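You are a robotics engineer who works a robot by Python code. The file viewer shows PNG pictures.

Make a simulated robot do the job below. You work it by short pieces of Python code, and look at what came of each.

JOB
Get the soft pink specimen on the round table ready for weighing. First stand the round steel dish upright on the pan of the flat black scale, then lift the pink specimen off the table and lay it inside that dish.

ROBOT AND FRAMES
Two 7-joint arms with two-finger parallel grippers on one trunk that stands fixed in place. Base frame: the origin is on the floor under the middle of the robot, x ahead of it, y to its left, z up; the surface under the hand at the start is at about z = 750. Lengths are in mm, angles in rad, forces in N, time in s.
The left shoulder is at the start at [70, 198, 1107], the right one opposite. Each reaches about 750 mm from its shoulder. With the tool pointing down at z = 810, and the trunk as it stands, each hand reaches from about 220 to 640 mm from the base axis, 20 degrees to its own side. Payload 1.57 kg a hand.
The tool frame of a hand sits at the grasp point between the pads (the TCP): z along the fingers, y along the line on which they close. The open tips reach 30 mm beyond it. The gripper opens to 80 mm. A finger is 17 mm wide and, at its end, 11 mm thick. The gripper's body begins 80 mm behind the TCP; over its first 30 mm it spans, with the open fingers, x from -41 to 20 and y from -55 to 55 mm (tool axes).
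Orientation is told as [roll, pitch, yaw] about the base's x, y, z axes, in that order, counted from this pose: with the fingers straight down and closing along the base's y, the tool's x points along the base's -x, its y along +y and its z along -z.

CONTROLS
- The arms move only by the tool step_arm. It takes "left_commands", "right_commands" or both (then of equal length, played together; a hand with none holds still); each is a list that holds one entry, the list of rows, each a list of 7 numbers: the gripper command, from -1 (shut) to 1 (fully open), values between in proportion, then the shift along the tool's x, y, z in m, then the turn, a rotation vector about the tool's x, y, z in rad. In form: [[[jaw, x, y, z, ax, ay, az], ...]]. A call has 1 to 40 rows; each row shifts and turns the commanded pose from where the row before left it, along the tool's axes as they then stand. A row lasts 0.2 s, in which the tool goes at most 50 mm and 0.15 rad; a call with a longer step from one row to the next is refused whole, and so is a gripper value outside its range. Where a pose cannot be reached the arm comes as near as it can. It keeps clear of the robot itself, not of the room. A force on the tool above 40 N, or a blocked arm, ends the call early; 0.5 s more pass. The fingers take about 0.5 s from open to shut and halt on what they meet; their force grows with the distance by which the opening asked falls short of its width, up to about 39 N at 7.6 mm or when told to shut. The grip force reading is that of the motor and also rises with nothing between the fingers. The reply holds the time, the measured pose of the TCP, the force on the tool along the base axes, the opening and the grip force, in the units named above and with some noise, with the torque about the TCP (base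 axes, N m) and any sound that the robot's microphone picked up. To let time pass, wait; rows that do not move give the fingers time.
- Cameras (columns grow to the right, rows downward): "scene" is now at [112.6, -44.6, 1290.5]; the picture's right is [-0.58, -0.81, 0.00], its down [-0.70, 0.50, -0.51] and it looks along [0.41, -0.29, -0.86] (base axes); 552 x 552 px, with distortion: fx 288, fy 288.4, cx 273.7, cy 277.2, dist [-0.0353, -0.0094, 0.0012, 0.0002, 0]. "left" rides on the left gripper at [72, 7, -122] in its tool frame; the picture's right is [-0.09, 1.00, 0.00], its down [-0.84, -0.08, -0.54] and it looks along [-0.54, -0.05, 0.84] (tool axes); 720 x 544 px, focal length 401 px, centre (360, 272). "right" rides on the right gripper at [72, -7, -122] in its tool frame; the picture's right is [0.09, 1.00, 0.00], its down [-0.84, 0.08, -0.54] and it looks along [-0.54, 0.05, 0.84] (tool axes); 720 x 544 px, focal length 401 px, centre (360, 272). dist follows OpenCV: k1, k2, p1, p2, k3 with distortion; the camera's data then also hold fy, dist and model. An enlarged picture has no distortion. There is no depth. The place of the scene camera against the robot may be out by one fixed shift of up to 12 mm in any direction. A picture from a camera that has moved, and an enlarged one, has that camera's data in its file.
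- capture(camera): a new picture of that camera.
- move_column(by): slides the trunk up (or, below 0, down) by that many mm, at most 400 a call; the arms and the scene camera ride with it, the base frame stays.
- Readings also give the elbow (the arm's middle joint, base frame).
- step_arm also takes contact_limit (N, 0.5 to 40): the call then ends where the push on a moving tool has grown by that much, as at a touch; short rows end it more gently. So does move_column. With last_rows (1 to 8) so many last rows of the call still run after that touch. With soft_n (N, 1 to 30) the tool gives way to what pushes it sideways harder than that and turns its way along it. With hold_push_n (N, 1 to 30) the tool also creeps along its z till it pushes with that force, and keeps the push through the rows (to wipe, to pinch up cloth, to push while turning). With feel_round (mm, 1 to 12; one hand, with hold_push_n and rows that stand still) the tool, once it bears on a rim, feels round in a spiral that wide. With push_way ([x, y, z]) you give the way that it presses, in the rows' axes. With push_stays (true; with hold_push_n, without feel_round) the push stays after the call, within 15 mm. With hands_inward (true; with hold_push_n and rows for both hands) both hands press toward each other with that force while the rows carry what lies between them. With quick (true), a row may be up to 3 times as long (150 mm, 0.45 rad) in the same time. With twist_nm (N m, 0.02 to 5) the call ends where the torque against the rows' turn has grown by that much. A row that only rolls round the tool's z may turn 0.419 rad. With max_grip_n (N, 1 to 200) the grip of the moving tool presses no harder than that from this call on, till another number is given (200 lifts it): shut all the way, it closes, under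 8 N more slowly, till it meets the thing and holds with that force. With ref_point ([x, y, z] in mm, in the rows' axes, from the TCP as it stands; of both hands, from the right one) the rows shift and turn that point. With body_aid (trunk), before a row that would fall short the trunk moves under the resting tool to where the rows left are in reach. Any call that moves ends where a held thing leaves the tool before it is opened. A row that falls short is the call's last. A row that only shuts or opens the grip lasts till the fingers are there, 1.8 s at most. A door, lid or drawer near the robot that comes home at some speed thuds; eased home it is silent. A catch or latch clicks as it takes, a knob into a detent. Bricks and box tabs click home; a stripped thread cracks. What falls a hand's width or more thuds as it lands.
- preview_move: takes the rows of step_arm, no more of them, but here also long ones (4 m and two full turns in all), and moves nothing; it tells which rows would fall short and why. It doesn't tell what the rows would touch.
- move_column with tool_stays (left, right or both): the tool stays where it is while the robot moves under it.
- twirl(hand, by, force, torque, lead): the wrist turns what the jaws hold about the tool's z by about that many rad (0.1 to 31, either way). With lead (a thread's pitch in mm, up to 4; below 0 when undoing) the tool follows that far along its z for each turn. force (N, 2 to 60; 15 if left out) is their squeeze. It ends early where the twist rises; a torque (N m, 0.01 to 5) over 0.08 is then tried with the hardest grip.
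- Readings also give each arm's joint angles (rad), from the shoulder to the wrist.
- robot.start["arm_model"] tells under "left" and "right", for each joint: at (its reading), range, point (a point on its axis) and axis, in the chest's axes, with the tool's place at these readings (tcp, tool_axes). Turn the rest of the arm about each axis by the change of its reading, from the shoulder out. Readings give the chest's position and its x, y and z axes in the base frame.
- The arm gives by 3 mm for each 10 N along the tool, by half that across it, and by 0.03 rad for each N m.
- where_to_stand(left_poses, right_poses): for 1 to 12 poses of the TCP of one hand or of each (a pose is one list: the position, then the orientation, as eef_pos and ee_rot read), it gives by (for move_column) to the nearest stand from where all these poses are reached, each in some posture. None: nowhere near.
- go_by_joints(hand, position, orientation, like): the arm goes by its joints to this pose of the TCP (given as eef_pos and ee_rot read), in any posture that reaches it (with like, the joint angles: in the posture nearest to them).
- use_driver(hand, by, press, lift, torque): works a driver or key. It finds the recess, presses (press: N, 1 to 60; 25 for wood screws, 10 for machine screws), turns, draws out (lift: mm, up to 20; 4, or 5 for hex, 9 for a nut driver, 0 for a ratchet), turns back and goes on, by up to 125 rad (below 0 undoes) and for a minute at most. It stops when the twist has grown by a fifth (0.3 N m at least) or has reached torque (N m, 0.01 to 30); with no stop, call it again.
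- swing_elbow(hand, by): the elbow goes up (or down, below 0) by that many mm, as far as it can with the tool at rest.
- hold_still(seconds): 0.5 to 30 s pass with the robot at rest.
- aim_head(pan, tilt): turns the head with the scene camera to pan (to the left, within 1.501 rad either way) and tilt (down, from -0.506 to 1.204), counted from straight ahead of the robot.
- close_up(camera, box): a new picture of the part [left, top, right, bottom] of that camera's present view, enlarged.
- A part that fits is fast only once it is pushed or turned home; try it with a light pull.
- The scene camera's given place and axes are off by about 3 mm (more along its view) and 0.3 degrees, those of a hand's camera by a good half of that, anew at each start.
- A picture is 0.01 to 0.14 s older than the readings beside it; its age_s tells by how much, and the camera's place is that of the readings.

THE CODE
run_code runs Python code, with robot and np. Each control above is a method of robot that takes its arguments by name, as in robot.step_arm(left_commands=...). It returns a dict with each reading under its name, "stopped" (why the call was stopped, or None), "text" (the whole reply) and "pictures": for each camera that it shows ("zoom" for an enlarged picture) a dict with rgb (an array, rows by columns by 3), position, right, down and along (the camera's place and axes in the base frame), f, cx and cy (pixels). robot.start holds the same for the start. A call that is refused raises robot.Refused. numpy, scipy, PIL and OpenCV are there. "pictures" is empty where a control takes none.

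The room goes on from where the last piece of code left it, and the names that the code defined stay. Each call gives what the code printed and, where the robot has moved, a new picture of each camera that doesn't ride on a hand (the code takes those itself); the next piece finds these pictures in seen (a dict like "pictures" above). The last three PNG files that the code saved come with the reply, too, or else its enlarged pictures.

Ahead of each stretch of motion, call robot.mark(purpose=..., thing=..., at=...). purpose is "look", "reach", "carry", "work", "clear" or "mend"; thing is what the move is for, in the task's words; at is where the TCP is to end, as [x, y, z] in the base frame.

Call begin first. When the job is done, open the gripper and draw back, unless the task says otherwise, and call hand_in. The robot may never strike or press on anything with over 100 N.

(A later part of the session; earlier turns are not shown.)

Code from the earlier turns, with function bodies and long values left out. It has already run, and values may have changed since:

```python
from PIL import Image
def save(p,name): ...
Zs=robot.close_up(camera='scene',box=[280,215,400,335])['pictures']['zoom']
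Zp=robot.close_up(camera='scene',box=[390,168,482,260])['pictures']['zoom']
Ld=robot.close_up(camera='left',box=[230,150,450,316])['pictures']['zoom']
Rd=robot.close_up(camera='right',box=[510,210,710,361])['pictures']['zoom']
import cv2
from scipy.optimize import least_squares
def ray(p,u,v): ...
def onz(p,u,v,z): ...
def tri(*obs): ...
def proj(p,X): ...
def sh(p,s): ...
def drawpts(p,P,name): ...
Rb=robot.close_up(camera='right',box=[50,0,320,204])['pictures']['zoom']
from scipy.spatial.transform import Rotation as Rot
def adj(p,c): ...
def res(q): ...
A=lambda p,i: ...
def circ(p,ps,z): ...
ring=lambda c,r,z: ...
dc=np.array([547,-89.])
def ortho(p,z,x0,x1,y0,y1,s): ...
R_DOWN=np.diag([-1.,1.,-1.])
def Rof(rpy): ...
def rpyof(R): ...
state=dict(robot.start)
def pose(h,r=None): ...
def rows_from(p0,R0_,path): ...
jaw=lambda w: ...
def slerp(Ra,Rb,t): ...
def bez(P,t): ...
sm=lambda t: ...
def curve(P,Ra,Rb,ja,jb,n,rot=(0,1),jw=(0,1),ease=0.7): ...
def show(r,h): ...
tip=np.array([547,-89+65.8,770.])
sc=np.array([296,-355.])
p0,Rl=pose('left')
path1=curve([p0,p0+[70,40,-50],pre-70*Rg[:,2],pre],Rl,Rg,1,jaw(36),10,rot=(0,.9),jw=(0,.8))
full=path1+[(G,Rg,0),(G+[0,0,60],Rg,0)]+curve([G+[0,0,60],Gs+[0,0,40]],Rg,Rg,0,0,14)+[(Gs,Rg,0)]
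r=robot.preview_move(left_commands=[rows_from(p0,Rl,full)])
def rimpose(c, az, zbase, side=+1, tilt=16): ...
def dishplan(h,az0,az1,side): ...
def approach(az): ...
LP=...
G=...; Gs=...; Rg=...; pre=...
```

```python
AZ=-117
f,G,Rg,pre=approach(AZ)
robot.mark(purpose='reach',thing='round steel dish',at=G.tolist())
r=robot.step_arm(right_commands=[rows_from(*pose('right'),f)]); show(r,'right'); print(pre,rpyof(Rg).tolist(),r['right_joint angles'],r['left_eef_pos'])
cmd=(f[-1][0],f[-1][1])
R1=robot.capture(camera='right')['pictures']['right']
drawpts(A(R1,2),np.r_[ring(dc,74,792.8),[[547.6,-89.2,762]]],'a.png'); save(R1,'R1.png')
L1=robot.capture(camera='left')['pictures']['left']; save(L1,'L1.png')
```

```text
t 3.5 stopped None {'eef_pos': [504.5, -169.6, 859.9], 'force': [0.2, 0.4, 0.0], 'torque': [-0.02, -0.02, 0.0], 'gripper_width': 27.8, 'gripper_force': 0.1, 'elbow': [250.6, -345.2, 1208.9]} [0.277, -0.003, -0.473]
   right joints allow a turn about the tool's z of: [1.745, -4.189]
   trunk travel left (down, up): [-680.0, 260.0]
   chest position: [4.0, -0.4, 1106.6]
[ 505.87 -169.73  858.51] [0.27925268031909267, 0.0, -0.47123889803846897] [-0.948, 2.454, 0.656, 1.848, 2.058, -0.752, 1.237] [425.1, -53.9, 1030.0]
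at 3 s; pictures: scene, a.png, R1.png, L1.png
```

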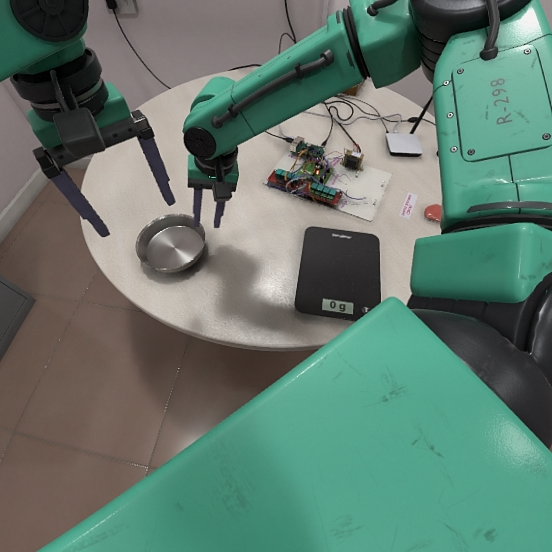

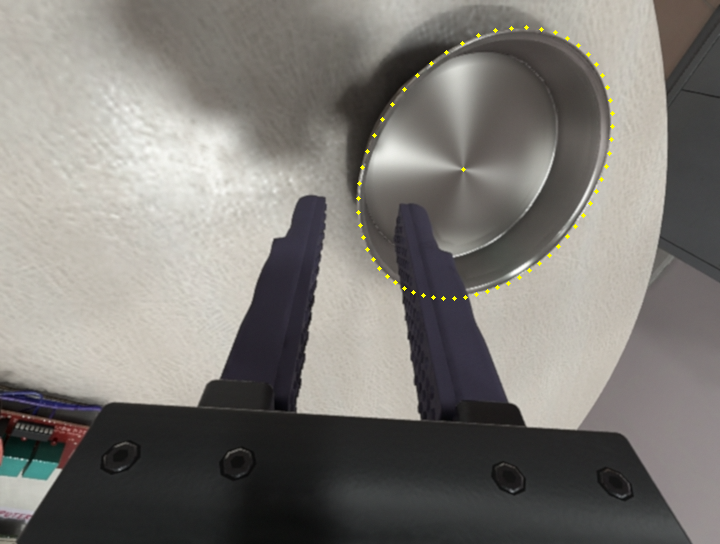

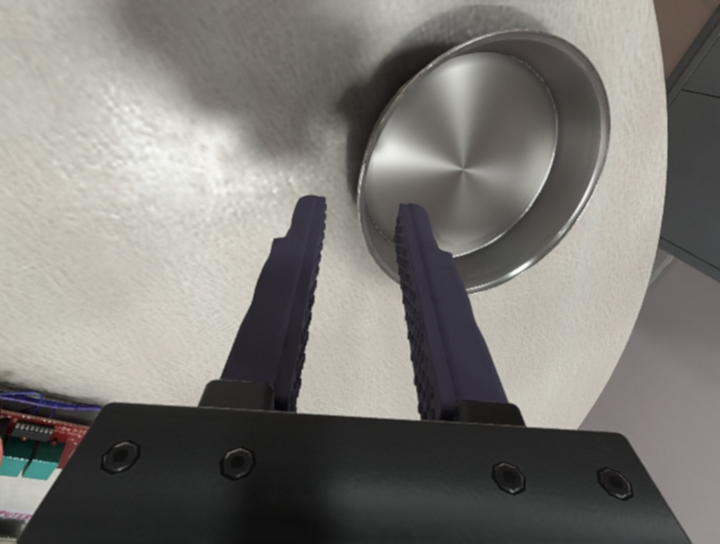

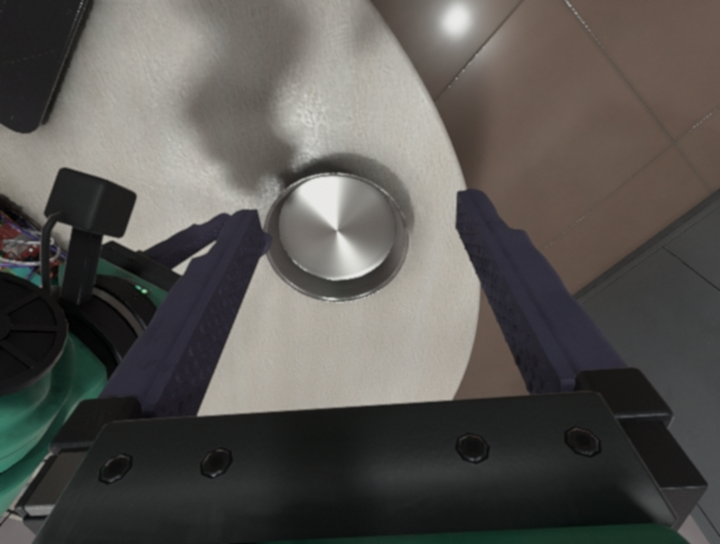

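```python
R1z=robot.close_up(camera='right',box=[290,10,680,305])['pictures']['zoom']; save(R1z,'R1z.png')
print({k:v for k,v in R1z.items() if k!='rgb'})
```

```text
{'position': array([ 422.7, -172.6,  973.1]), 'right': array([0.35, 0.9 , 0.27]), 'down': array([ 0.71, -0.45,  0.54]), 'along': array([ 0.61,  0.  , -0.79]), 'f': 740.2, 'cx': 129.5, 'cy': 483.1, 'age_s': 0.029}
at 3 s; pictures: R1z.png
```

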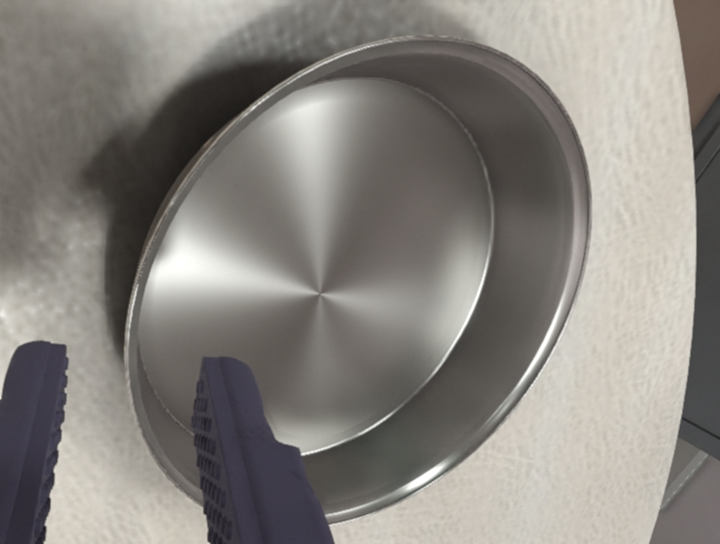

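```python
rim1=[(420,35),(530,70),(592,220),(555,350),(440,476),(340,522),(170,478),(124,350),(300,72),(580,140)]
for z in (788,790,792,794): print(z,circ(R1z,rim1,z),circ(A(R1z,2),rim1,z)[0])
fl1=[(360,77),(450,112),(493,220),(455,343),(380,421),(310,454),(140,330)]
for z in (758,760,762,764): print(z,circ(R1z,fl1,z),onz(R1z,320,293,z))
print(tri((R1z,320,293),(Ld,352,265),(Rd,312,279)))
```

```text
788 (array([551.01, -86.54,  76.06]), array([-0.2, -0.4,  0.3,  0.8, -0.5, -0.3, -0.1,  0.7, -0.2, -0.1])) [549.8  -87.25  75.15]
790 (array([549.62, -87.47,  75.24]), array([-0.2, -0.4,  0.3,  0.8, -0.5, -0.3, -0.1,  0.6, -0.2, -0.1])) [548.42 -88.17  74.32]
792 (array([548.24, -88.4 ,  74.42]), array([-0.2, -0.4,  0.3,  0.8, -0.5, -0.3, -0.1,  0.6, -0.2, -0.1])) [547.03 -89.1   73.5 ]
794 (array([546.85, -89.33,  73.6 ]), array([-0.2, -0.4,  0.3,  0.8, -0.5, -0.3, -0.1,  0.6, -0.2, -0.1])) [545.65 -90.02  72.68]
758 (array([551.64, -86.18,  64.2 ]), array([ 0.1, -0. ,  0.1, -0.2, -0.3,  0.5, -0.2])) [551.01 -86.68 758.  ]
760 (array([550.44, -86.98,  63.6 ]), array([ 0.1, -0. ,  0.1, -0.2, -0.3,  0.5, -0.2])) [549.81 -87.48 760.  ]
762 (array([549.24, -87.78,  63.  ]), array([ 0.1, -0. ,  0.1, -0.2, -0.3,  0.5, -0.2])) [548.62 -88.28 762.  ]
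764 (array([548.05, -88.59,  62.41]), array([ 0.1, -0. ,  0.1, -0.2, -0.3,  0.5, -0.2])) [547.43 -89.08 764.  ]
(array([546.75, -88.56, 764.44]), [np.float64(0.8087970122442416), np.float64(1.1066432726557922), np.float64(0.7534457782813392)])
at 3 s; pictures: none, as the robot has not moved
```

```python
dc=np.array([547.5,-88.8]); G,Rg=rimpose(dc,AZ,762,-1); G=G+0.6*np.array([np.cos(np.radians(AZ)),np.sin(np.radians(AZ)),0])
f=curve([cmd[0],G],cmd[1],Rg,jaw(28),jaw(28),5)
r=robot.step_arm(right_commands=[rows_from(*cmd,f)]); show(r,'right'); cmd=(G,Rg); print(G)
if r['stopped'] is None and np.linalg.norm(pose('right')[0]-G)<3.5 and np.linalg.norm(r['right_force'])<3:
    r=robot.step_arm(right_commands=[[[-1,0,0,0,0,0,0]]]); show(r,'right')
R2=robot.capture(camera='right')['pictures']['right']; save(R2,'R2.png')
L2=robot.close_up(camera='left',box=[230,150,450,316])['pictures']['zoom']; save(L2,'L2.png')
Z2=robot.close_up(camera='scene',box=[122,195,222,295])['pictures']['zoom']; save(Z2,'Z2.png')
```

```text
t 4.9 stopped None {'eef_pos': [512.6, -156.6, 801.1], 'force': [-2.7, -3.3, 1.1], 'torque': [-0.08, 0.02, 0.03], 'gripper_width': 28.5, 'gripper_force': 1.9, 'elbow': [274.9, -327.5, 1174.4]} [0.271, 0.002, -0.471]
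   right joints allow a turn about the tool's z of: [1.745, -4.189]
   trunk travel left (down, up): [-680.0, 260.0]
   chest position: [4.1, -2.6, 1106.6]
[ 513.6  -155.33  800.84]
at 5 s; pictures: scene, R2.png, L2.png, Z2.png
```

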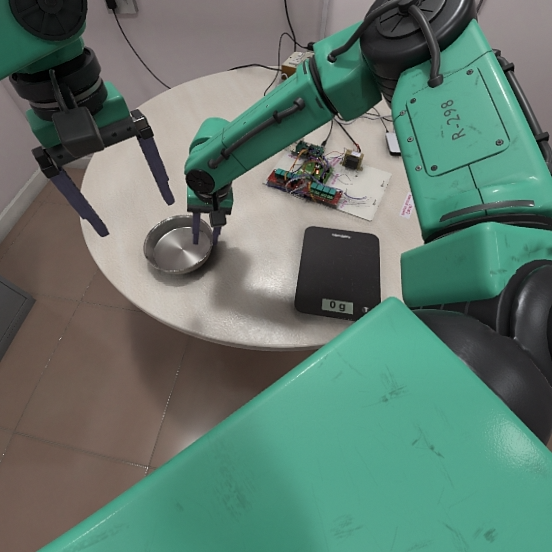

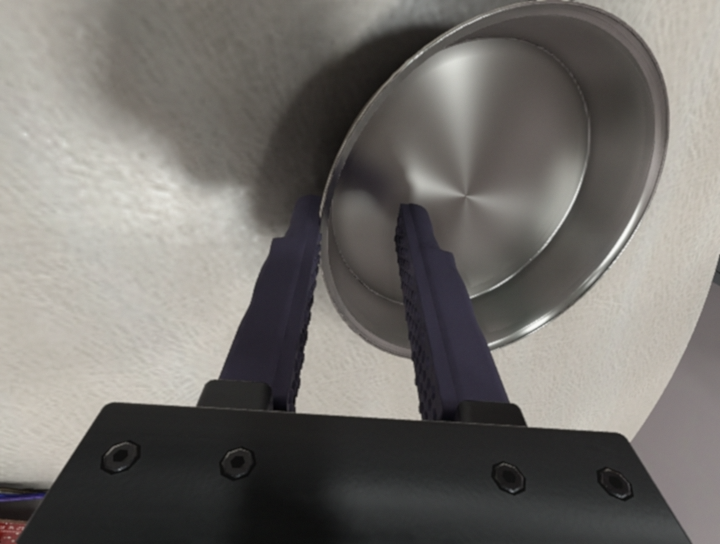

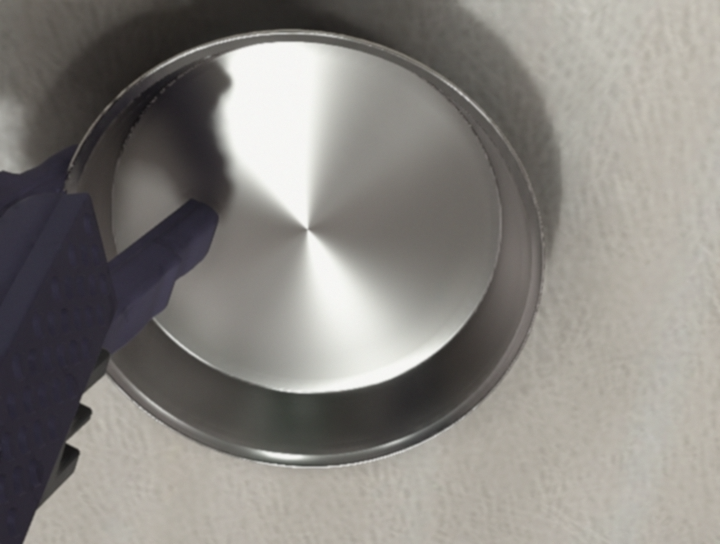

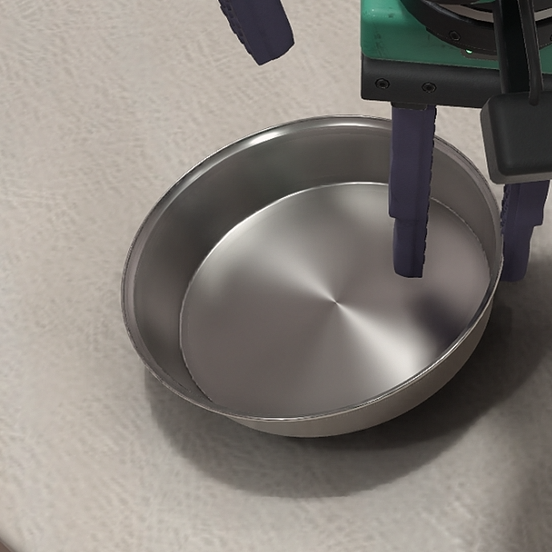

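```python
print(state['right_joint angles'])
print(tri((R2,466,197),(A(L2,1),308,230),(A(Z2,0),336,301.5)))
rimZ2=[(121,295),(345,115),(260,422),(160,195),(230,143),(420,388),(478,315),(503,240),(160,381)]
rimL2=[(300,29),(545,255),(310,467),(130,82),(450,80),(480,400),(160,421)]
rimR2=[(520,1),(669,130),(610,268),(500,347),(380,349),(321,230),(380,88),(630,33)]
def fitrim(obs,c0,rad=74):
    def res(q):
        n=np.array([q[3],q[4],1.]);n/=np.linalg.norm(n); r=[]
        for p,ps in obs:
            for u,v in ps:
                o,d=ray(p,u,v); X=o+d*((q[:3]-o)@n)/(d@n); r.append(np.linalg.norm(X-q[:3])-rad)
        return r
    o=least_squares(res,np.r_[c0,0,0]); return o.x[:3],np.degrees(np.arctan(o.x[3:])),np.round(o.fun,1)
c,t,e=fitrim([(A(Z2,0),rimZ2),(A(L2,1),rimL2),(R2,rimR2)],[535,-100,792]); print(c,t,e)
print(fitrim([(R2,rimR2)],[535,-100,792]))
p,R=pose('right'); print(R.T@(c-p))
r=robot.capture(camera='right'); print(r['text'])
```

```text
[-1.147, 2.525, 0.688, 1.752, 1.958, -0.658, 1.285]
(array([ 531.56, -101.32,  767.09]), [np.float64(1.3494978903969232), np.float64(0.08351172962298052), np.float64(1.427767885176575)])
[ 532.22 -100.36  793.59] [-1.07  0.07] [-1.   0.   0.5 -0.9 -1.3  3.3 -1.3  0.6 -0.  -0.5 -0.6 -0.5  0.8 -0.5
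 -1.8  0.6 -1.2  1.6  1.4  0.   0.5 -2.7 -2.4 -1.1]
(array([534.28, -99.36, 793.76]), array([-0.17,  0.01]), array([ 0.6,  0.4,  0.2, -0.5,  0.7, -0.7,  0.3, -0.9]))
[ 8.02 54.85 23.05]
taken
at 5 s; pictures: none, as the robot has not moved
```

```python
dc=np.array([533.6,-99.6]); e=np.array([np.cos(np.radians(AZ)),np.sin(np.radians(AZ)),0])
G,Rg=rimpose(dc,AZ,762,-1); G=G+0.6*e
f=curve([cmd[0],G],cmd[1],Rg,jaw(28),jaw(18),3)
rows=rows_from(*cmd,f)
print(robot.preview_move(right_commands=[rows])['text'])
robot.mark(purpose='mend',thing='round steel dish',at=G.tolist())
r=robot.step_arm(right_commands=[rows+[[-1,0,0,0,0,0,0]]]); show(r,'right'); cmd=(G,Rg); print(G,r['right_joint angles'])
R3=robot.capture(camera='right')['pictures']['right']; save(R3,'R3.png')
L3=robot.close_up(camera='left',box=[230,150,450,316])['pictures']['zoom']; save(L3,'L3.png')
Z3=robot.close_up(camera='scene',box=[122,195,222,295])['pictures']['zoom']; save(Z3,'Z3.png')
```

```text
every row is in reach
t 6.6 stopped None {'eef_pos': [498.9, -162.7, 803.7], 'force': [-0.8, 2.6, 4.1], 'torque': [0.39, -0.37, 0.28], 'gripper_width': 2.7, 'gripper_force': 38.6, 'elbow': [261.6, -340.9, 1180.4]} [0.296, -0.004, -0.463]
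   right joints allow a turn about the tool's z of: [1.745, -4.363]
   trunk travel left (down, up): [-680.0, 260.0]
   chest position: [1.5, -0.0, 1106.9]
[ 499.7  -166.13  800.84] [-1.098, 2.463, 0.644, 1.84, 1.922, -0.618, 1.29]
at 7 s; pictures: scene, R3.png, L3.png, Z3.png
```

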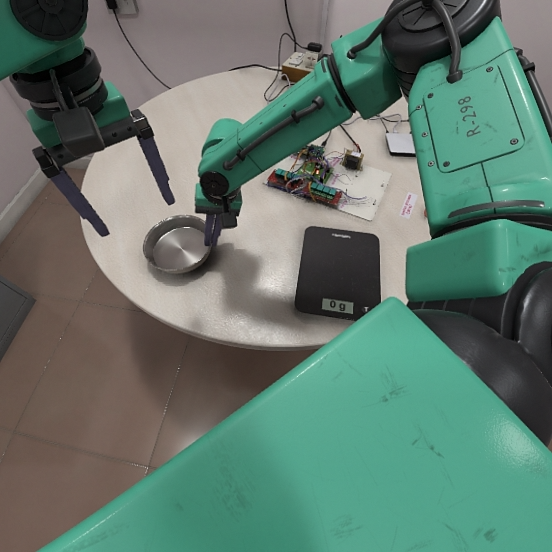

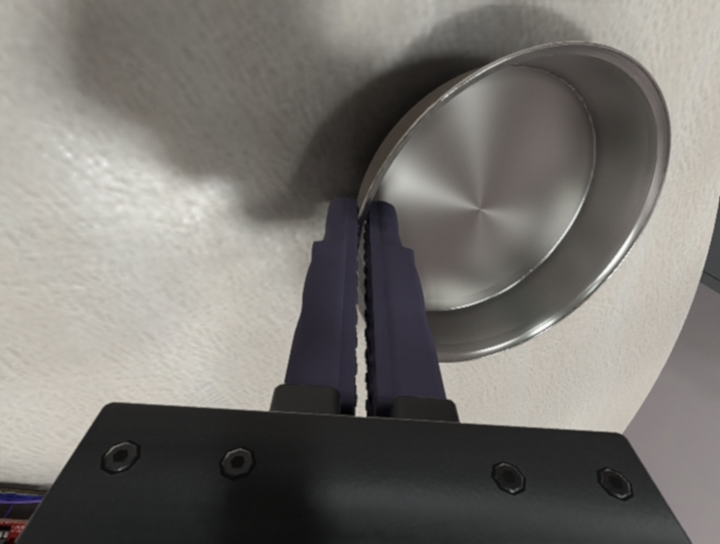

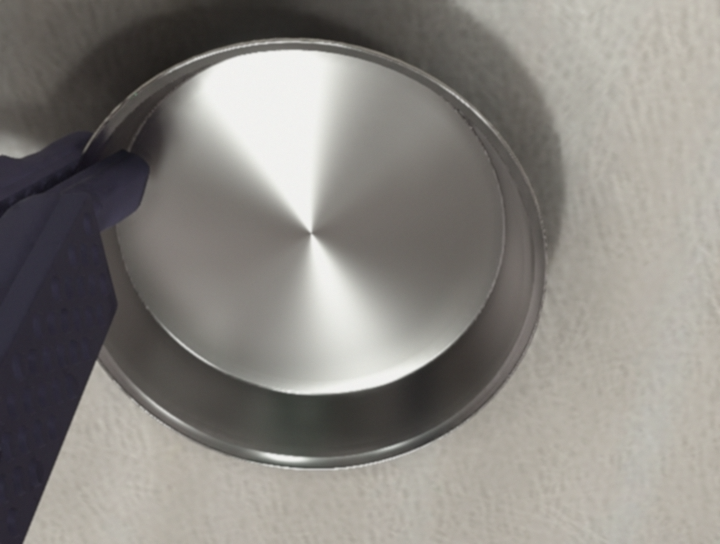

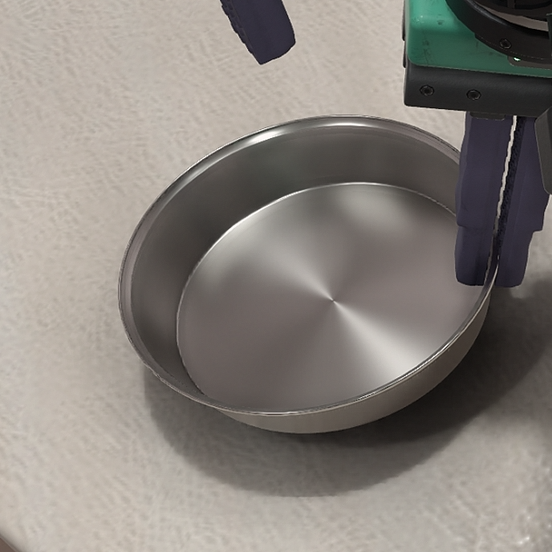

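```python
Gs=G+np.r_[sc-dc,14]; H=Gs+[0,0,40]
f=curve([G,G+[0,0,70],G+[-20,-25,85],H+[20,20,35],H],Rg,Rg,-1,-1,17,ease=0.9)
rows=rows_from(*cmd,f)
pv=robot.preview_move(right_commands=[rows])['text']; print(pv); print(np.array([x[0] for x in f]))
if pv.startswith('every'):
    robot.mark(purpose='carry',thing='round steel dish',at=Gs.tolist())
    r=robot.step_arm(right_commands=[rows]); show(r,'right'); cmd=(H,Rg); print(H,r['right_joint angles'])
    R4=robot.capture(camera='right')['pictures']['right']; save(R4,'R4.png')
    R4z=robot.close_up(camera='right',box=[270,20,720,380])['pictures']['zoom']; save(R4z,'R4z.png')
    Z4=robot.close_up(camera='scene',box=[270,195,410,335])['pictures']['zoom']; save(Z4,'Z4.png')
```

```text
every row is in reach
[[ 499.64 -166.21  806.68]
 [ 498.9  -167.08  818.94]
 [ 495.17 -171.35  835.86]
 [ 484.86 -182.87  852.18]
 [ 468.73 -200.62  863.44]
 [ 449.33 -221.76  870.61]
 [ 428.   -244.86  875.1 ]
 [ 405.6  -269.02  877.69]
 [ 382.79 -293.52  878.83]
 [ 360.23 -317.68  878.75]
 [ 338.53 -340.84  877.6 ]
 [ 318.31 -362.36  875.47]
 [ 300.21 -381.57  872.42]
 [ 284.85 -397.8   868.5 ]
 [ 272.93 -410.33  863.77]
 [ 265.19 -418.38  858.62]
 [ 262.1  -421.53  854.84]]
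t 10.9 stopped None {'eef_pos': [260.5, -421.2, 856.1], 'force': [0.2, -0.2, -2.8], 'torque': [-0.17, 0.13, 0.0], 'gripper_width': 2.6, 'gripper_force': 39.5, 'elbow': [6.7, -405.0, 1237.9]} [0.272, 0.003, -0.474]
   right joints allow a turn about the tool's z of: [3.142, -3.491]
   trunk travel left (down, up): [-680.0, 260.0]
   chest position: [2.5, -2.0, 1104.6]
[ 262.1  -421.53  854.84] [0.546, 2.285, -1.056, 2.272, 2.182, -0.819, 0.33]
at 11 s; pictures: scene, R4.png, R4z.png, Z4.png
```

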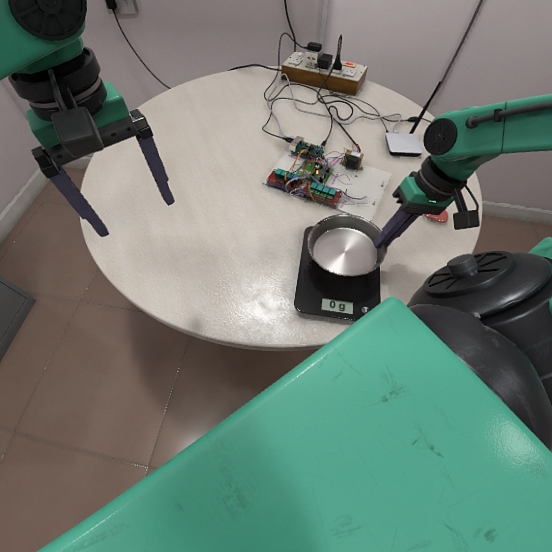

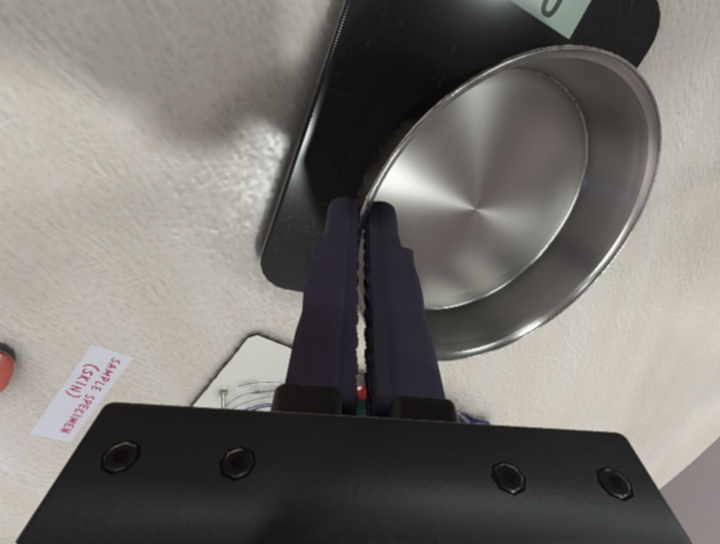

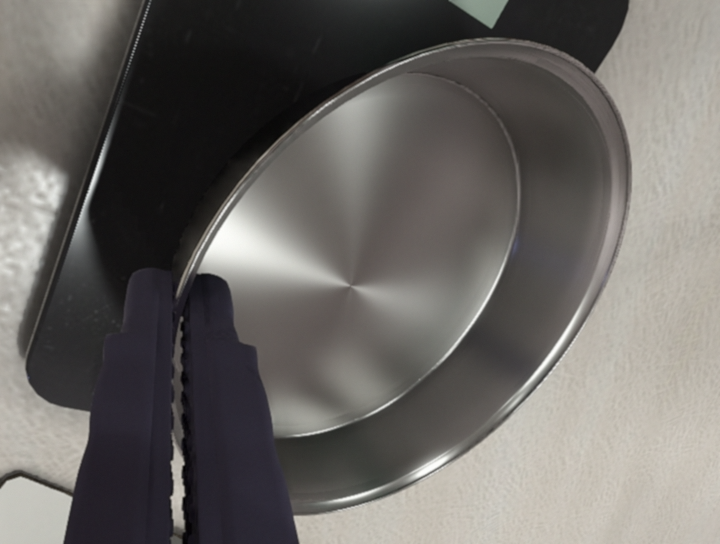

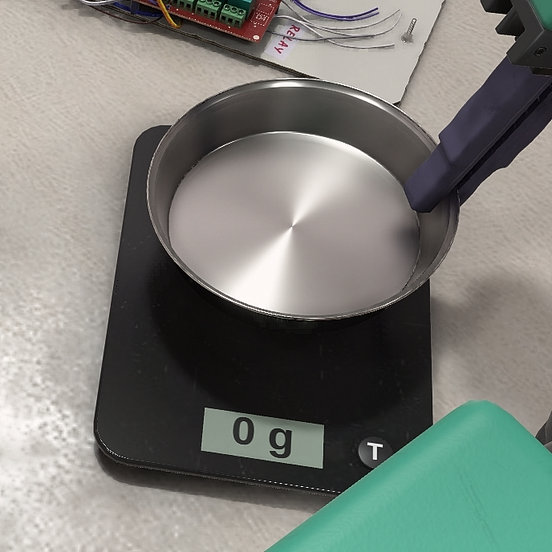

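```python
rimR4=[(500,38),(595,75),(632,185),(590,318),(500,426),(400,490),(310,515),(230,194),(330,97),(420,53)]
rimZ4=[(295,79),(147,192),(310,321),(190,112),(400,114),(458,225),(420,286),(200,283)]
print(fitrim([(R4z,rimR4)],[296,-355,840]))
print(fitrim([(A(Z4,0),rimZ4)],[296,-355,840]))
c,t,e_=fitrim([(R4z,rimR4),(A(Z4,0),rimZ4)],[296,-355,840]); print(c,t,e_)
print(tri((R4z,351,287),(A(Z4,0),293,227)))
print('display corner',tri((R4z,493,28),(A(Z4,0),203,407),(A(Zs,0),193,383)))
print('label',tri((R4,133,359),(Rb,320,112),(A(Zp,0),53,290)),tri((R4,91,345),(Rb,277,29),(A(Zp,0),111,310)))
drawpts(A(Z4,0),np.r_[ring(sc,64,774)],'a.png')
drawpts(A(Zs,0),np.r_[ring(sc,64,774),ring(sc,74,774)],'b.png')
```

```text
(array([ 298.51, -359.24,  844.01]), array([3.93, 1.76]), array([ 0.2,  0. , -0.2,  0.2,  0.1, -0.3,  0.2, -0.1,  0.2, -0.1]))
(array([ 298.52, -356.12,  843.97]), array([3.34, 2.12]), array([ 0.7,  0.4,  0.1, -0.6, -0.5,  0.4, -0.3, -0.2]))
[ 299.23 -357.25  842.51] [3.1  2.25] [-0.2 -0.1  0.1  0.3 -0.2 -0.4  0.9  0.4  0.  -0.5  0.4  0.7  0.3 -0.6
 -0.6  0.7 -0.1  0. ]
(array([ 297.65, -359.25,  813.36]), [np.float64(0.3732359826619783), np.float64(0.37323598266185515)])
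display corner (array([ 257.76, -273.54,  771.24]), [np.float64(0.10685728853453776), np.float64(0.07341185844648301), np.float64(0.0381690061751417)])
label (array([ 326.18, -582.27,  754.63]), [np.float64(0.14972872681508242), np.float64(0.3391796307412804), np.float64(0.3777056318101845)]) (array([ 303.12, -592.55,  755.51]), [np.float64(0.6458963317000119), np.float64(0.5825401011799424), np.float64(0.6285233403560494)])
at 11 s; pictures: a.png, b.png
```

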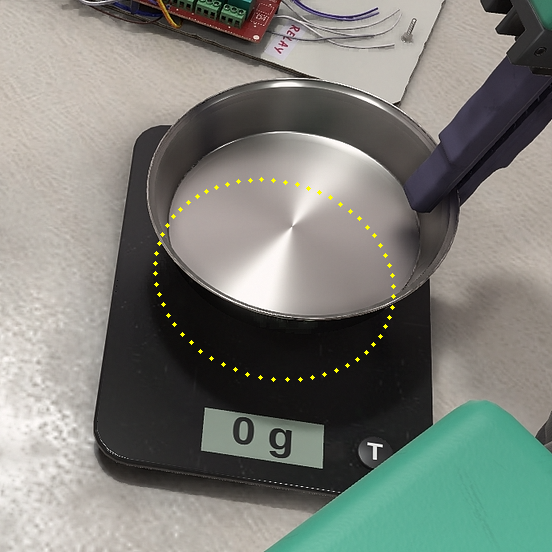

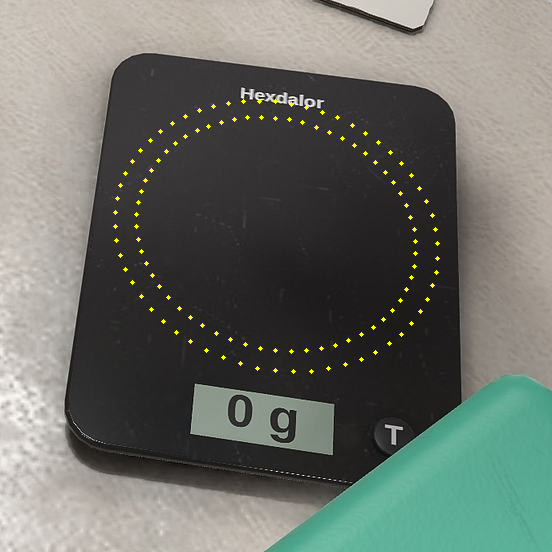

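```python
n=np.array([np.tan(np.radians(3.5)),np.tan(np.radians(2.0)),1]); n/=np.linalg.norm(n)
ax=np.cross(n,[0,0,1]); Q=Rot.from_rotvec(ax/np.linalg.norm(ax)*np.arcsin(np.linalg.norm(ax))).as_matrix()
bot=np.array([297.4,-359.2,811]); sc=np.array([297,-356.])
P1=np.r_[sc,781]+Q@(cmd[0]-bot); Rp=Q@cmd[1]
f=curve([cmd[0],P1],cmd[1],Rp,-1,-1,4,ease=0.5)
r=robot.step_arm(right_commands=[rows_from(*cmd,f)]); show(r,'right'); cmd=(P1,Rp); print(P1)
if r['stopped'] is None and r['right_force'][2]<-1.5:
    f=[(P1-[0,0,2.5*i],Rp,-1) for i in range(1,9)]
    r=robot.step_arm(right_commands=[rows_from(*cmd,f)],contact_limit=2.5); show(r,'right')
Z5=robot.close_up(camera='scene',box=[270,195,410,335])['pictures']['zoom']; save(Z5,'Z5.png')
R5=robot.capture(camera='right')['pictures']['right']; save(R5,'R5.png')
```

```text
t 12.1 stopped None {'eef_pos': [258.0, -418.3, 822.1], 'force': [-0.6, 1.2, -2.6], 'torque': [-0.17, 0.13, 0.01], 'gripper_width': 2.6, 'gripper_force': 39.0, 'elbow': [11.3, -413.4, 1224.3]} [0.338, -0.04, -0.474]
   right joints allow a turn about the tool's z of: [3.142, -3.316]
   trunk travel left (down, up): [-680.0, 260.0]
   chest position: [2.6, -2.1, 1104.6]
[ 259.16 -419.78  820.4 ]
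t 13.2 stopped stopped in row 3 (right hand): the force on the tool changed by as much as was asked; the commanded pose now lies on the row's line, as far along as the tool got {'eef_pos': [257.1, -418.8, 820.2], 'force': [0.6, -0.3, -2.0], 'torque': [-0.17, 0.1, 0.02], 'gripper_width': 2.6, 'gripper_force': 39.3, 'elbow': [12.7, -411.9, 1221.4]} [0.338, -0.038, -0.474]
   right joints allow a turn about the tool's z of: [3.142, -3.316]
   trunk travel left (down, up): [-680.0, 260.0]
   chest position: [2.5, -2.0, 1104.6]
   stopped in row 3 (right hand): the force on the tool changed by as much as was asked; the commanded pose now lies on the row's line, as far along as the tool got
at 13 s; pictures: scene, Z5.png, R5.png
```

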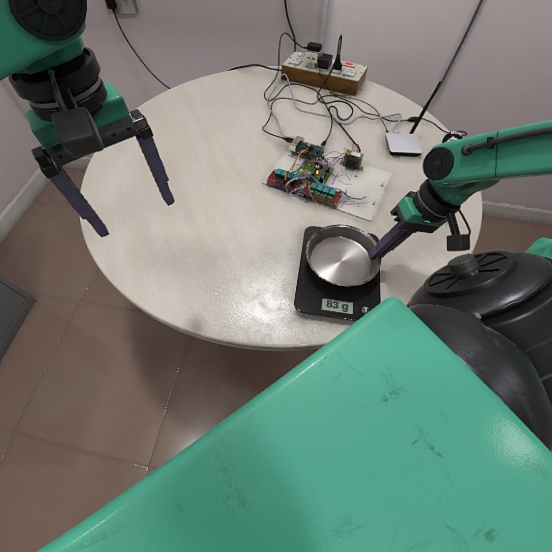

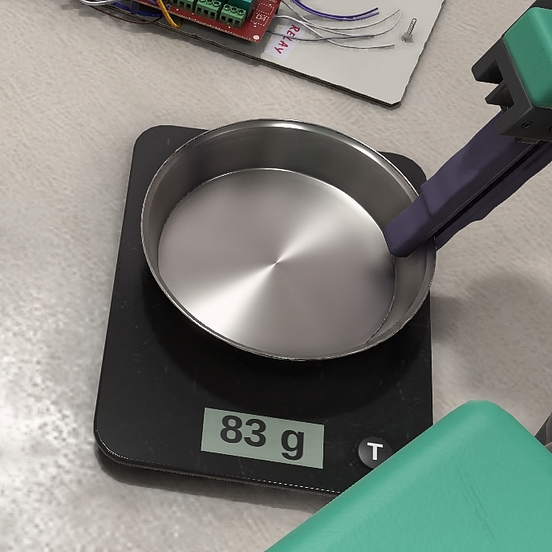

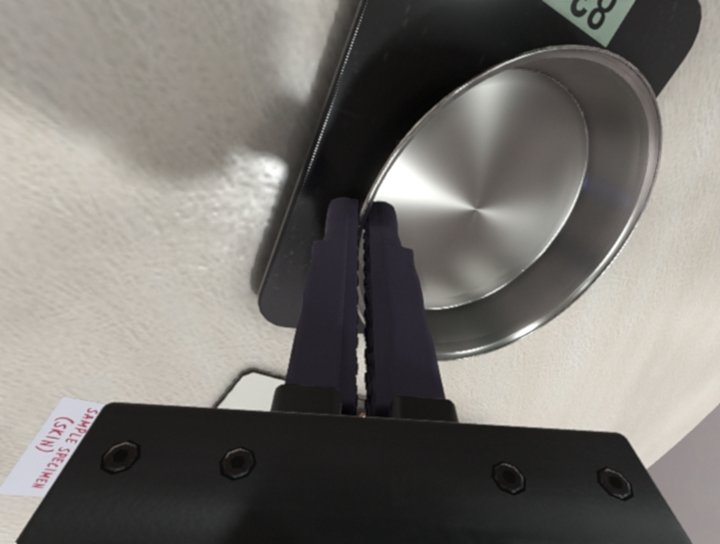

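```python
rimZ5=[(280,119),(140,225),(300,361),(180,148),(380,151),(436,265),(400,328),(190,313)]
print(fitrim([(A(Z5,0),rimZ5)],[296,-355,810]))
print(tri((R5,476,211),(A(Z5,0),276,263)))
print(state['right_joint angles'])
# specimen
print(onz(R4,14,365,765),onz(R4,0,343,765),onz(Rb,75,2,765))
sp=np.array([272,-652.])
Rsp=Rof([0,0,np.radians(-57)])
p,R=pose('right')
up=p-45*R[:,2]
hov=np.r_[sp,860]
f=[(p,R,jaw(24))]+curve([p,p-85*R[:,2],hov+[0,70,55],hov],R,Rsp,jaw(24),1,12,rot=(.15,.95),jw=(.3,.8),ease=.9)
print(np.array([x[0] for x in f]))
g=f+[(np.r_[sp,790],Rsp,1)]+curve([np.r_[sp,790],np.r_[sp,900],np.r_[sc,930],np.r_[sc,815]],Rsp,Rsp,0,0,14)
print(robot.preview_move(right_commands=[rows_from(p,R,g)])['text'])
```

```text
(array([ 295.1 , -352.76,  817.88]), array([0.44, 0.12]), array([-0.6,  1. ,  1.3, -0.2,  0.8, -0.5, -0.4, -1.5]))
(array([ 297.11, -355.78,  782.33]), [np.float64(0.23654947583287536), np.float64(0.23654947583293043)])
[0.555, 2.22, -1.194, 2.25, 2.169, -0.675, 0.239]
[ 286.35 -625.18  765.  ] [ 270.61 -618.35  765.  ] [ 301.92 -650.77  765.  ]
[[ 257.1  -418.8   820.2 ]
 [ 255.9  -421.06  826.77]
 [ 253.93 -428.02  840.48]
 [ 252.71 -442.24  857.53]
 [ 253.32 -464.4   873.46]
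 [ 255.79 -492.66  885.19]
 [ 259.47 -524.23  891.58]
 [ 263.52 -556.38  892.59]
 [ 267.18 -586.66  888.82]
 [ 269.89 -612.85  881.43]
 [ 271.41 -633.12  872.32]
 [ 271.94 -646.33  864.2 ]
 [ 272.   -652.    860.  ]]
every row is in reach
at 13 s; pictures: scene
```

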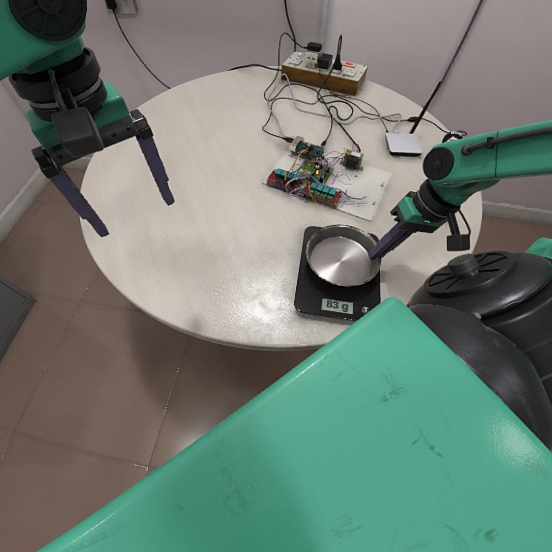

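```python
p,R=pose('right')
up=p-42*R[:,2]
robot.mark(purpose='clear',thing='round steel dish',at=up.tolist())
f=[(p,R,jaw(26))]+curve([p,up],R,R,jaw(26),jaw(26),3,ease=.4)
r=robot.step_arm(right_commands=[rows_from(p,R,f)]); show(r,'right')
if r['stopped'] is None and np.linalg.norm(r['right_force'])<2:
    p,R=pose('right'); hov=np.r_[sp,850]
    f=curve([p,p+[-5,-40,40],hov+[0,50,55],hov],R,Rsp,jaw(26),1,10,rot=(0,.9),jw=(.2,.8),ease=.7)
    robot.mark(purpose='reach',thing='pink specimen',at=[272,-652,790])
    r=robot.step_arm(right_commands=[rows_from(p,R,f)]); show(r,'right'); cmd=(hov,Rsp); print(r['right_joint angles'])
R6=robot.capture(camera='right')['pictures']['right']; save(R6,'R6.png')
R6z=robot.close_up(camera='right',box=[240,50,480,231])['pictures']['zoom']; save(R6z,'R6z.png')
Z6=robot.close_up(camera='scene',box=[270,195,410,335])['pictures']['zoom']; save(Z6,'Z6.png')
```

```text
t 14.8 stopped None {'eef_pos': [249.8, -430.7, 859.3], 'force': [0.3, -0.5, 0.5], 'torque': [0.02, 0.02, -0.01], 'gripper_width': 25.5, 'gripper_force': 0.1, 'elbow': [-10.9, -398.4, 1234.5]} [0.338, -0.04, -0.474]
   right joints allow a turn about the tool's z of: [3.142, -3.316]
   trunk travel left (down, up): [-680.0, 260.0]
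   chest position: [2.1, -1.6, 1104.6]
t 17.3 stopped None {'eef_pos': [272.2, -650.3, 850.8], 'force': [0.2, -0.5, 0.3], 'torque': [0.0, 0.02, -0.01], 'gripper_width': 79.9, 'gripper_force': 0.1, 'elbow': [75.4, -443.7, 1157.6]} [-0.001, 0.002, -0.993]
   right joints allow a turn about the tool's z of: [2.618, -3.491]
   trunk travel left (down, up): [-680.0, 260.0]
   chest position: [2.6, -2.3, 1104.6]
[0.309, 1.827, -0.798, 1.278, 1.969, -1.204, 0.485]
at 17 s; pictures: scene, R6.png, R6z.png, Z6.png
```

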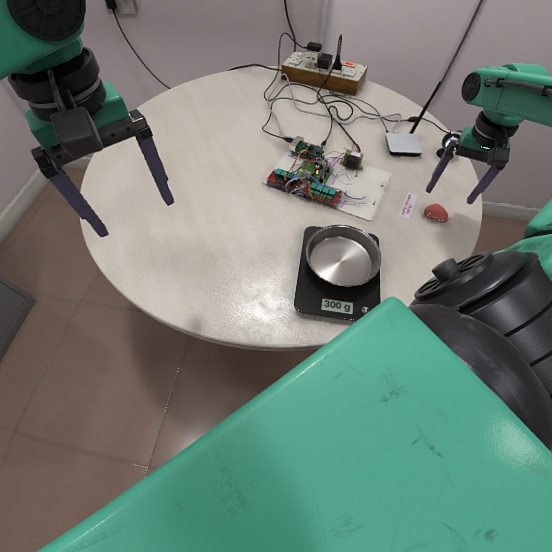

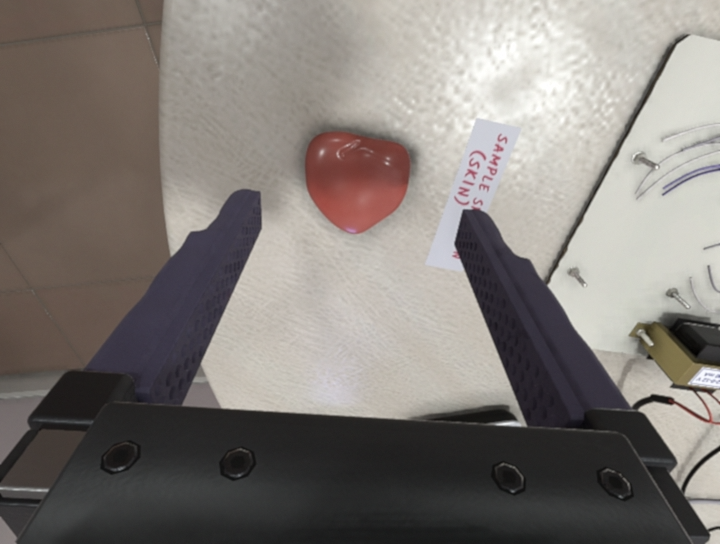

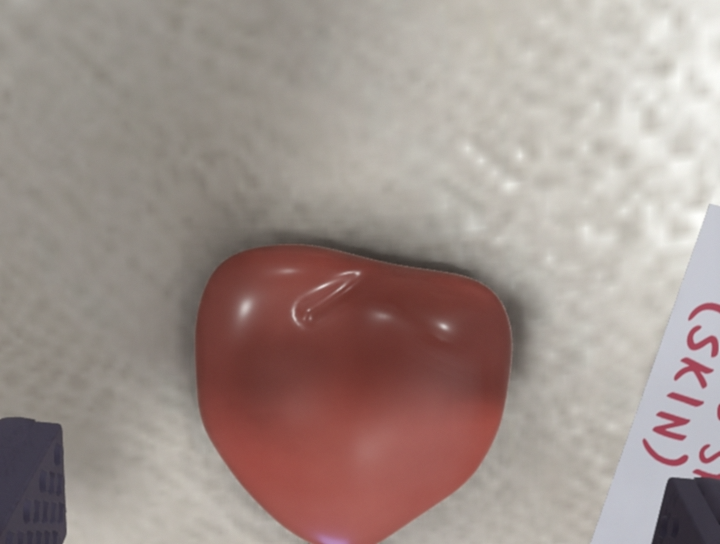

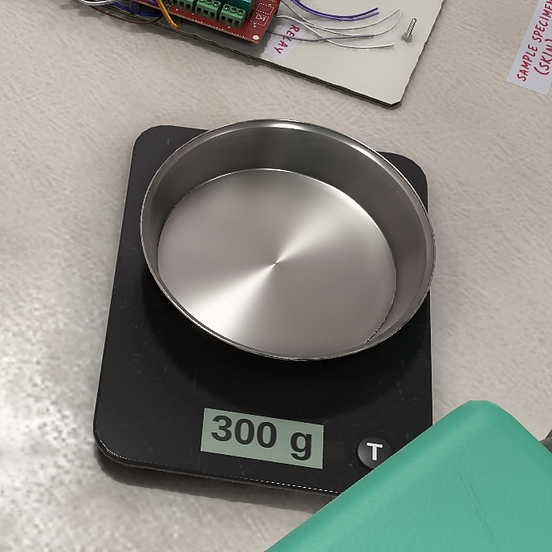

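```python
R6y=robot.close_up(camera='right',box=[280,95,540,291])['pictures']['zoom']; save(R6y,'R6y.png')
Zq=robot.close_up(camera='scene',box=[390,160,490,260])['pictures']['zoom']; save(Zq,'Zq.png')
for a,b,c_,d in (((521,126),(320,112),(53,290),(133,359)),((477,118),(277,29),(111,310),(91,345)),((425,265),(55,143),(164,174),(31,434))):
    print(tri((R6,*a),(Rb,*b),(A(Zp,0),*c_),(R4,*d)), tri((R6,*a),(R4,*d))[0], tri((R6,*a),(Rb,*b))[0])
def mask(p):
    im=p['rgb'].astype(int); m=((im[...,0]-im[...,1])>35).astype(np.uint8)
    m=cv2.morphologyEx(m,cv2.MORPH_OPEN,np.ones((7,7),np.uint8))
    cs,_=cv2.findContours(m,cv2.RETR_EXTERNAL,cv2.CHAIN_APPROX_NONE); return max(cs,key=cv2.contourArea)[:,0,:]
p,R=pose('right')
for z in (760,764,768,772):
    for n_,pic in (('hand',R6y),('scene',A(Zp,0))):
        P=np.array([onz(pic,u,v,z) for u,v in mask(pic)[::3]]); T=(P-p)@R
        M=cv2.moments(T[:,:2].astype(np.float32)); print(z,n_,'cen',round(M['m10']/M['m00'],1),round(M['m01']/M['m00'],1),T.min(0)[:2],T.max(0)[:2])
P=np.array([onz(R6y,u,v,766) for u,v in mask(R6y)]); T=(P-p)@R
for x in range(-25,30,5):
    s=T[abs(T[:,0]-x)<.7]
    if len(s): print(x,s[:,1].min().round(1),s[:,1].max().round(1))
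Image.fromarray(ortho(R6y,766,200,380,-760,-580,4)).save('c.png')
```

```text
(array([ 325.65, -581.7 ,  755.16]), [np.float64(0.9675263004373428), np.float64(0.8024285700273106), np.float64(0.2747007304072706), np.float64(0.052556182560273924)]) [ 324.87 -581.31  755.68] [ 325.89 -581.78  754.04]
(array([ 303.31, -592.8 ,  755.26]), [np.float64(0.3470480318677334), np.float64(0.6020388106598276), np.float64(0.6117075284441452), np.float64(0.690655773698359)]) [ 303.39 -593.03  754.63] [ 303.75 -592.76  754.32]
(array([ 344.52, -675.07,  754.58]), [np.float64(0.18154348745397578), np.float64(0.32492124107698767), np.float64(1.1117155425640954), np.float64(1.0562222500936242)]) [ 345.32 -675.55  752.78] [ 344.76 -675.17  754.3 ]
760 hand cen -7.7 -1.4 [-39.35 -29.35] [18.5  27.02]
760 scene cen -11.0 -3.6 [-43.36 -32.05] [15.85 25.48]
764 hand cen -6.2 -1.5 [-37.28 -28.92] [19.48 26.38]
764 scene cen -6.4 -2.1 [-38.51 -30.33] [20.25 26.76]
768 hand cen -4.8 -1.6 [-35.21 -28.5 ] [20.47 25.74]
768 scene cen -1.8 -0.6 [-33.66 -28.62] [24.65 28.04]
772 hand cen -3.3 -1.7 [-33.14 -28.08] [21.45 25.1 ]
772 scene cen 2.8 0.9 [-28.81 -26.9 ] [29.05 29.31]
-25 -19.3 16.6
-20 -23.3 21.4
-15 -26.4 24.1
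-10 -27.9 25.6
-5 -28.4 26.1
0 -28.6 25.8
5 -28.7 25.5
10 -28.1 24.6
15 -25.8 21.9
20 -16.4 -4.5
at 17 s; pictures: R6y.png, Zq.png, c.png
```

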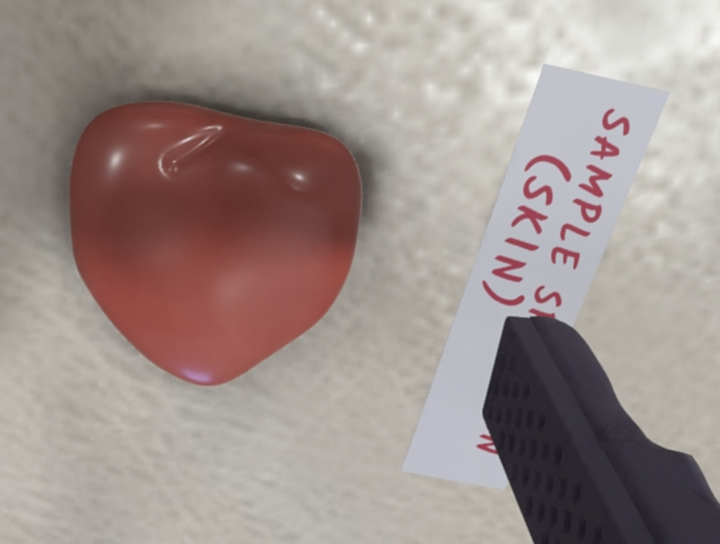

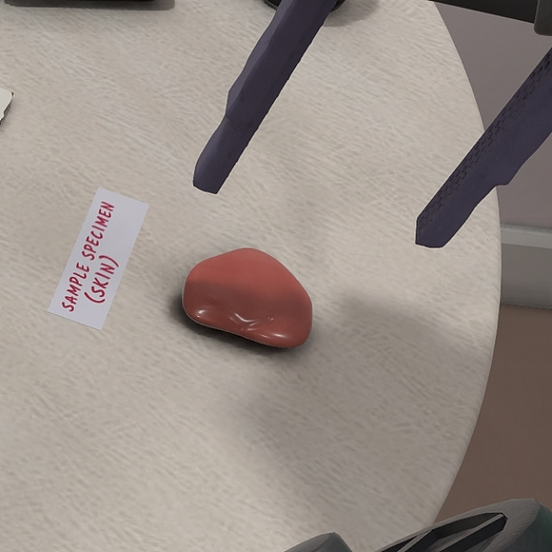

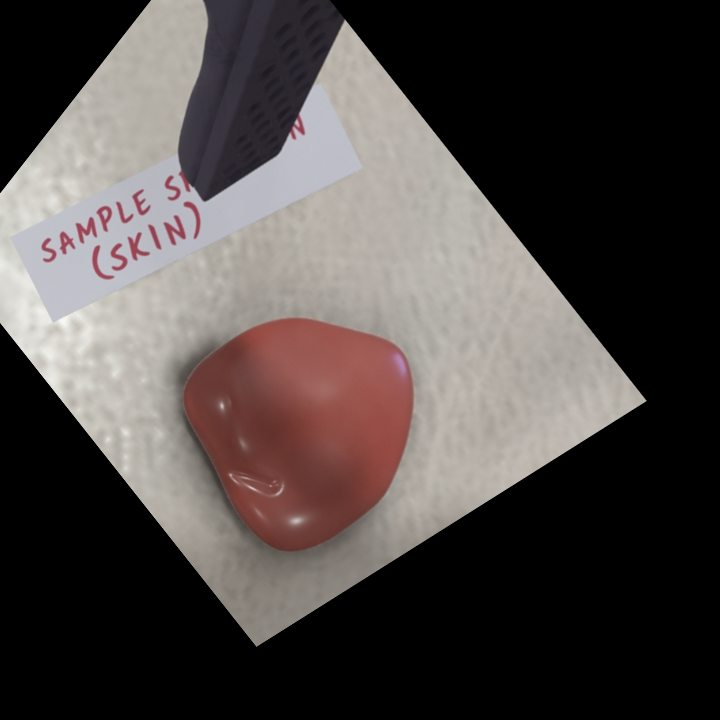

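```python
p,R=pose('right'); Gp=p+R@[-4,-1.4,0]; Gp[2]=788
off=p-cmd[0]; print(Gp,off)
f=curve([cmd[0],Gp],Rsp,Rsp,1,1,6,ease=.9)
robot.mark(purpose='reach',thing='pink specimen',at=Gp.tolist())
r=robot.step_arm(right_commands=[rows_from(*cmd,f)]); show(r,'right'); cmd=(Gp,Rsp)
R7=robot.capture(camera='right')['pictures']['right']; save(R7,'R7.png')
if r['stopped'] is None and np.linalg.norm(pose('right')[0]-Gp)<3.5 and np.linalg.norm(r['right_force'])<2.5:
    r=robot.step_arm(right_commands=[[[-1,0,0,0,0,0,0]]],max_grip_n=5); show(r,'right')
R8=robot.capture(camera='right')['pictures']['right']; save(R8,'R8.png')
Z8=robot.close_up(camera='scene',box=[390,160,490,260])['pictures']['zoom']; save(Z8,'Z8.png')
```

```text
[ 273.21 -654.42  788.  ] [0.2 1.7 0.8]
t 18.9 stopped None {'eef_pos': [273.8, -653.7, 787.9], 'force': [0.2, 0.8, 0.4], 'torque': [0.02, 0.03, 0.01], 'gripper_width': 79.9, 'gripper_force': 0.1, 'elbow': [87.3, -449.1, 1117.5]} [-0.001, 0.0, -0.993]
   right joints allow a turn about the tool's z of: [2.443, -3.491]
   trunk travel left (down, up): [-680.0, 260.0]
   chest position: [2.6, -2.3, 1104.6]
t 21.2 stopped None {'eef_pos': [274.2, -653.4, 787.9], 'force': [0.6, 0.3, 1.0], 'torque': [0.0, 0.0, 0.05], 'gripper_width': 51.4, 'gripper_force': 3.1, 'elbow': [87.8, -450.8, 1113.4]} [-0.003, 0.004, -0.993]
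   right joints allow a turn about the tool's z of: [2.443, -3.491]
   trunk travel left (down, up): [-680.0, 260.0]
   chest position: [2.4, -2.0, 1104.7]
at 21 s; pictures: scene, R7.png, R8.png, Z8.png
```

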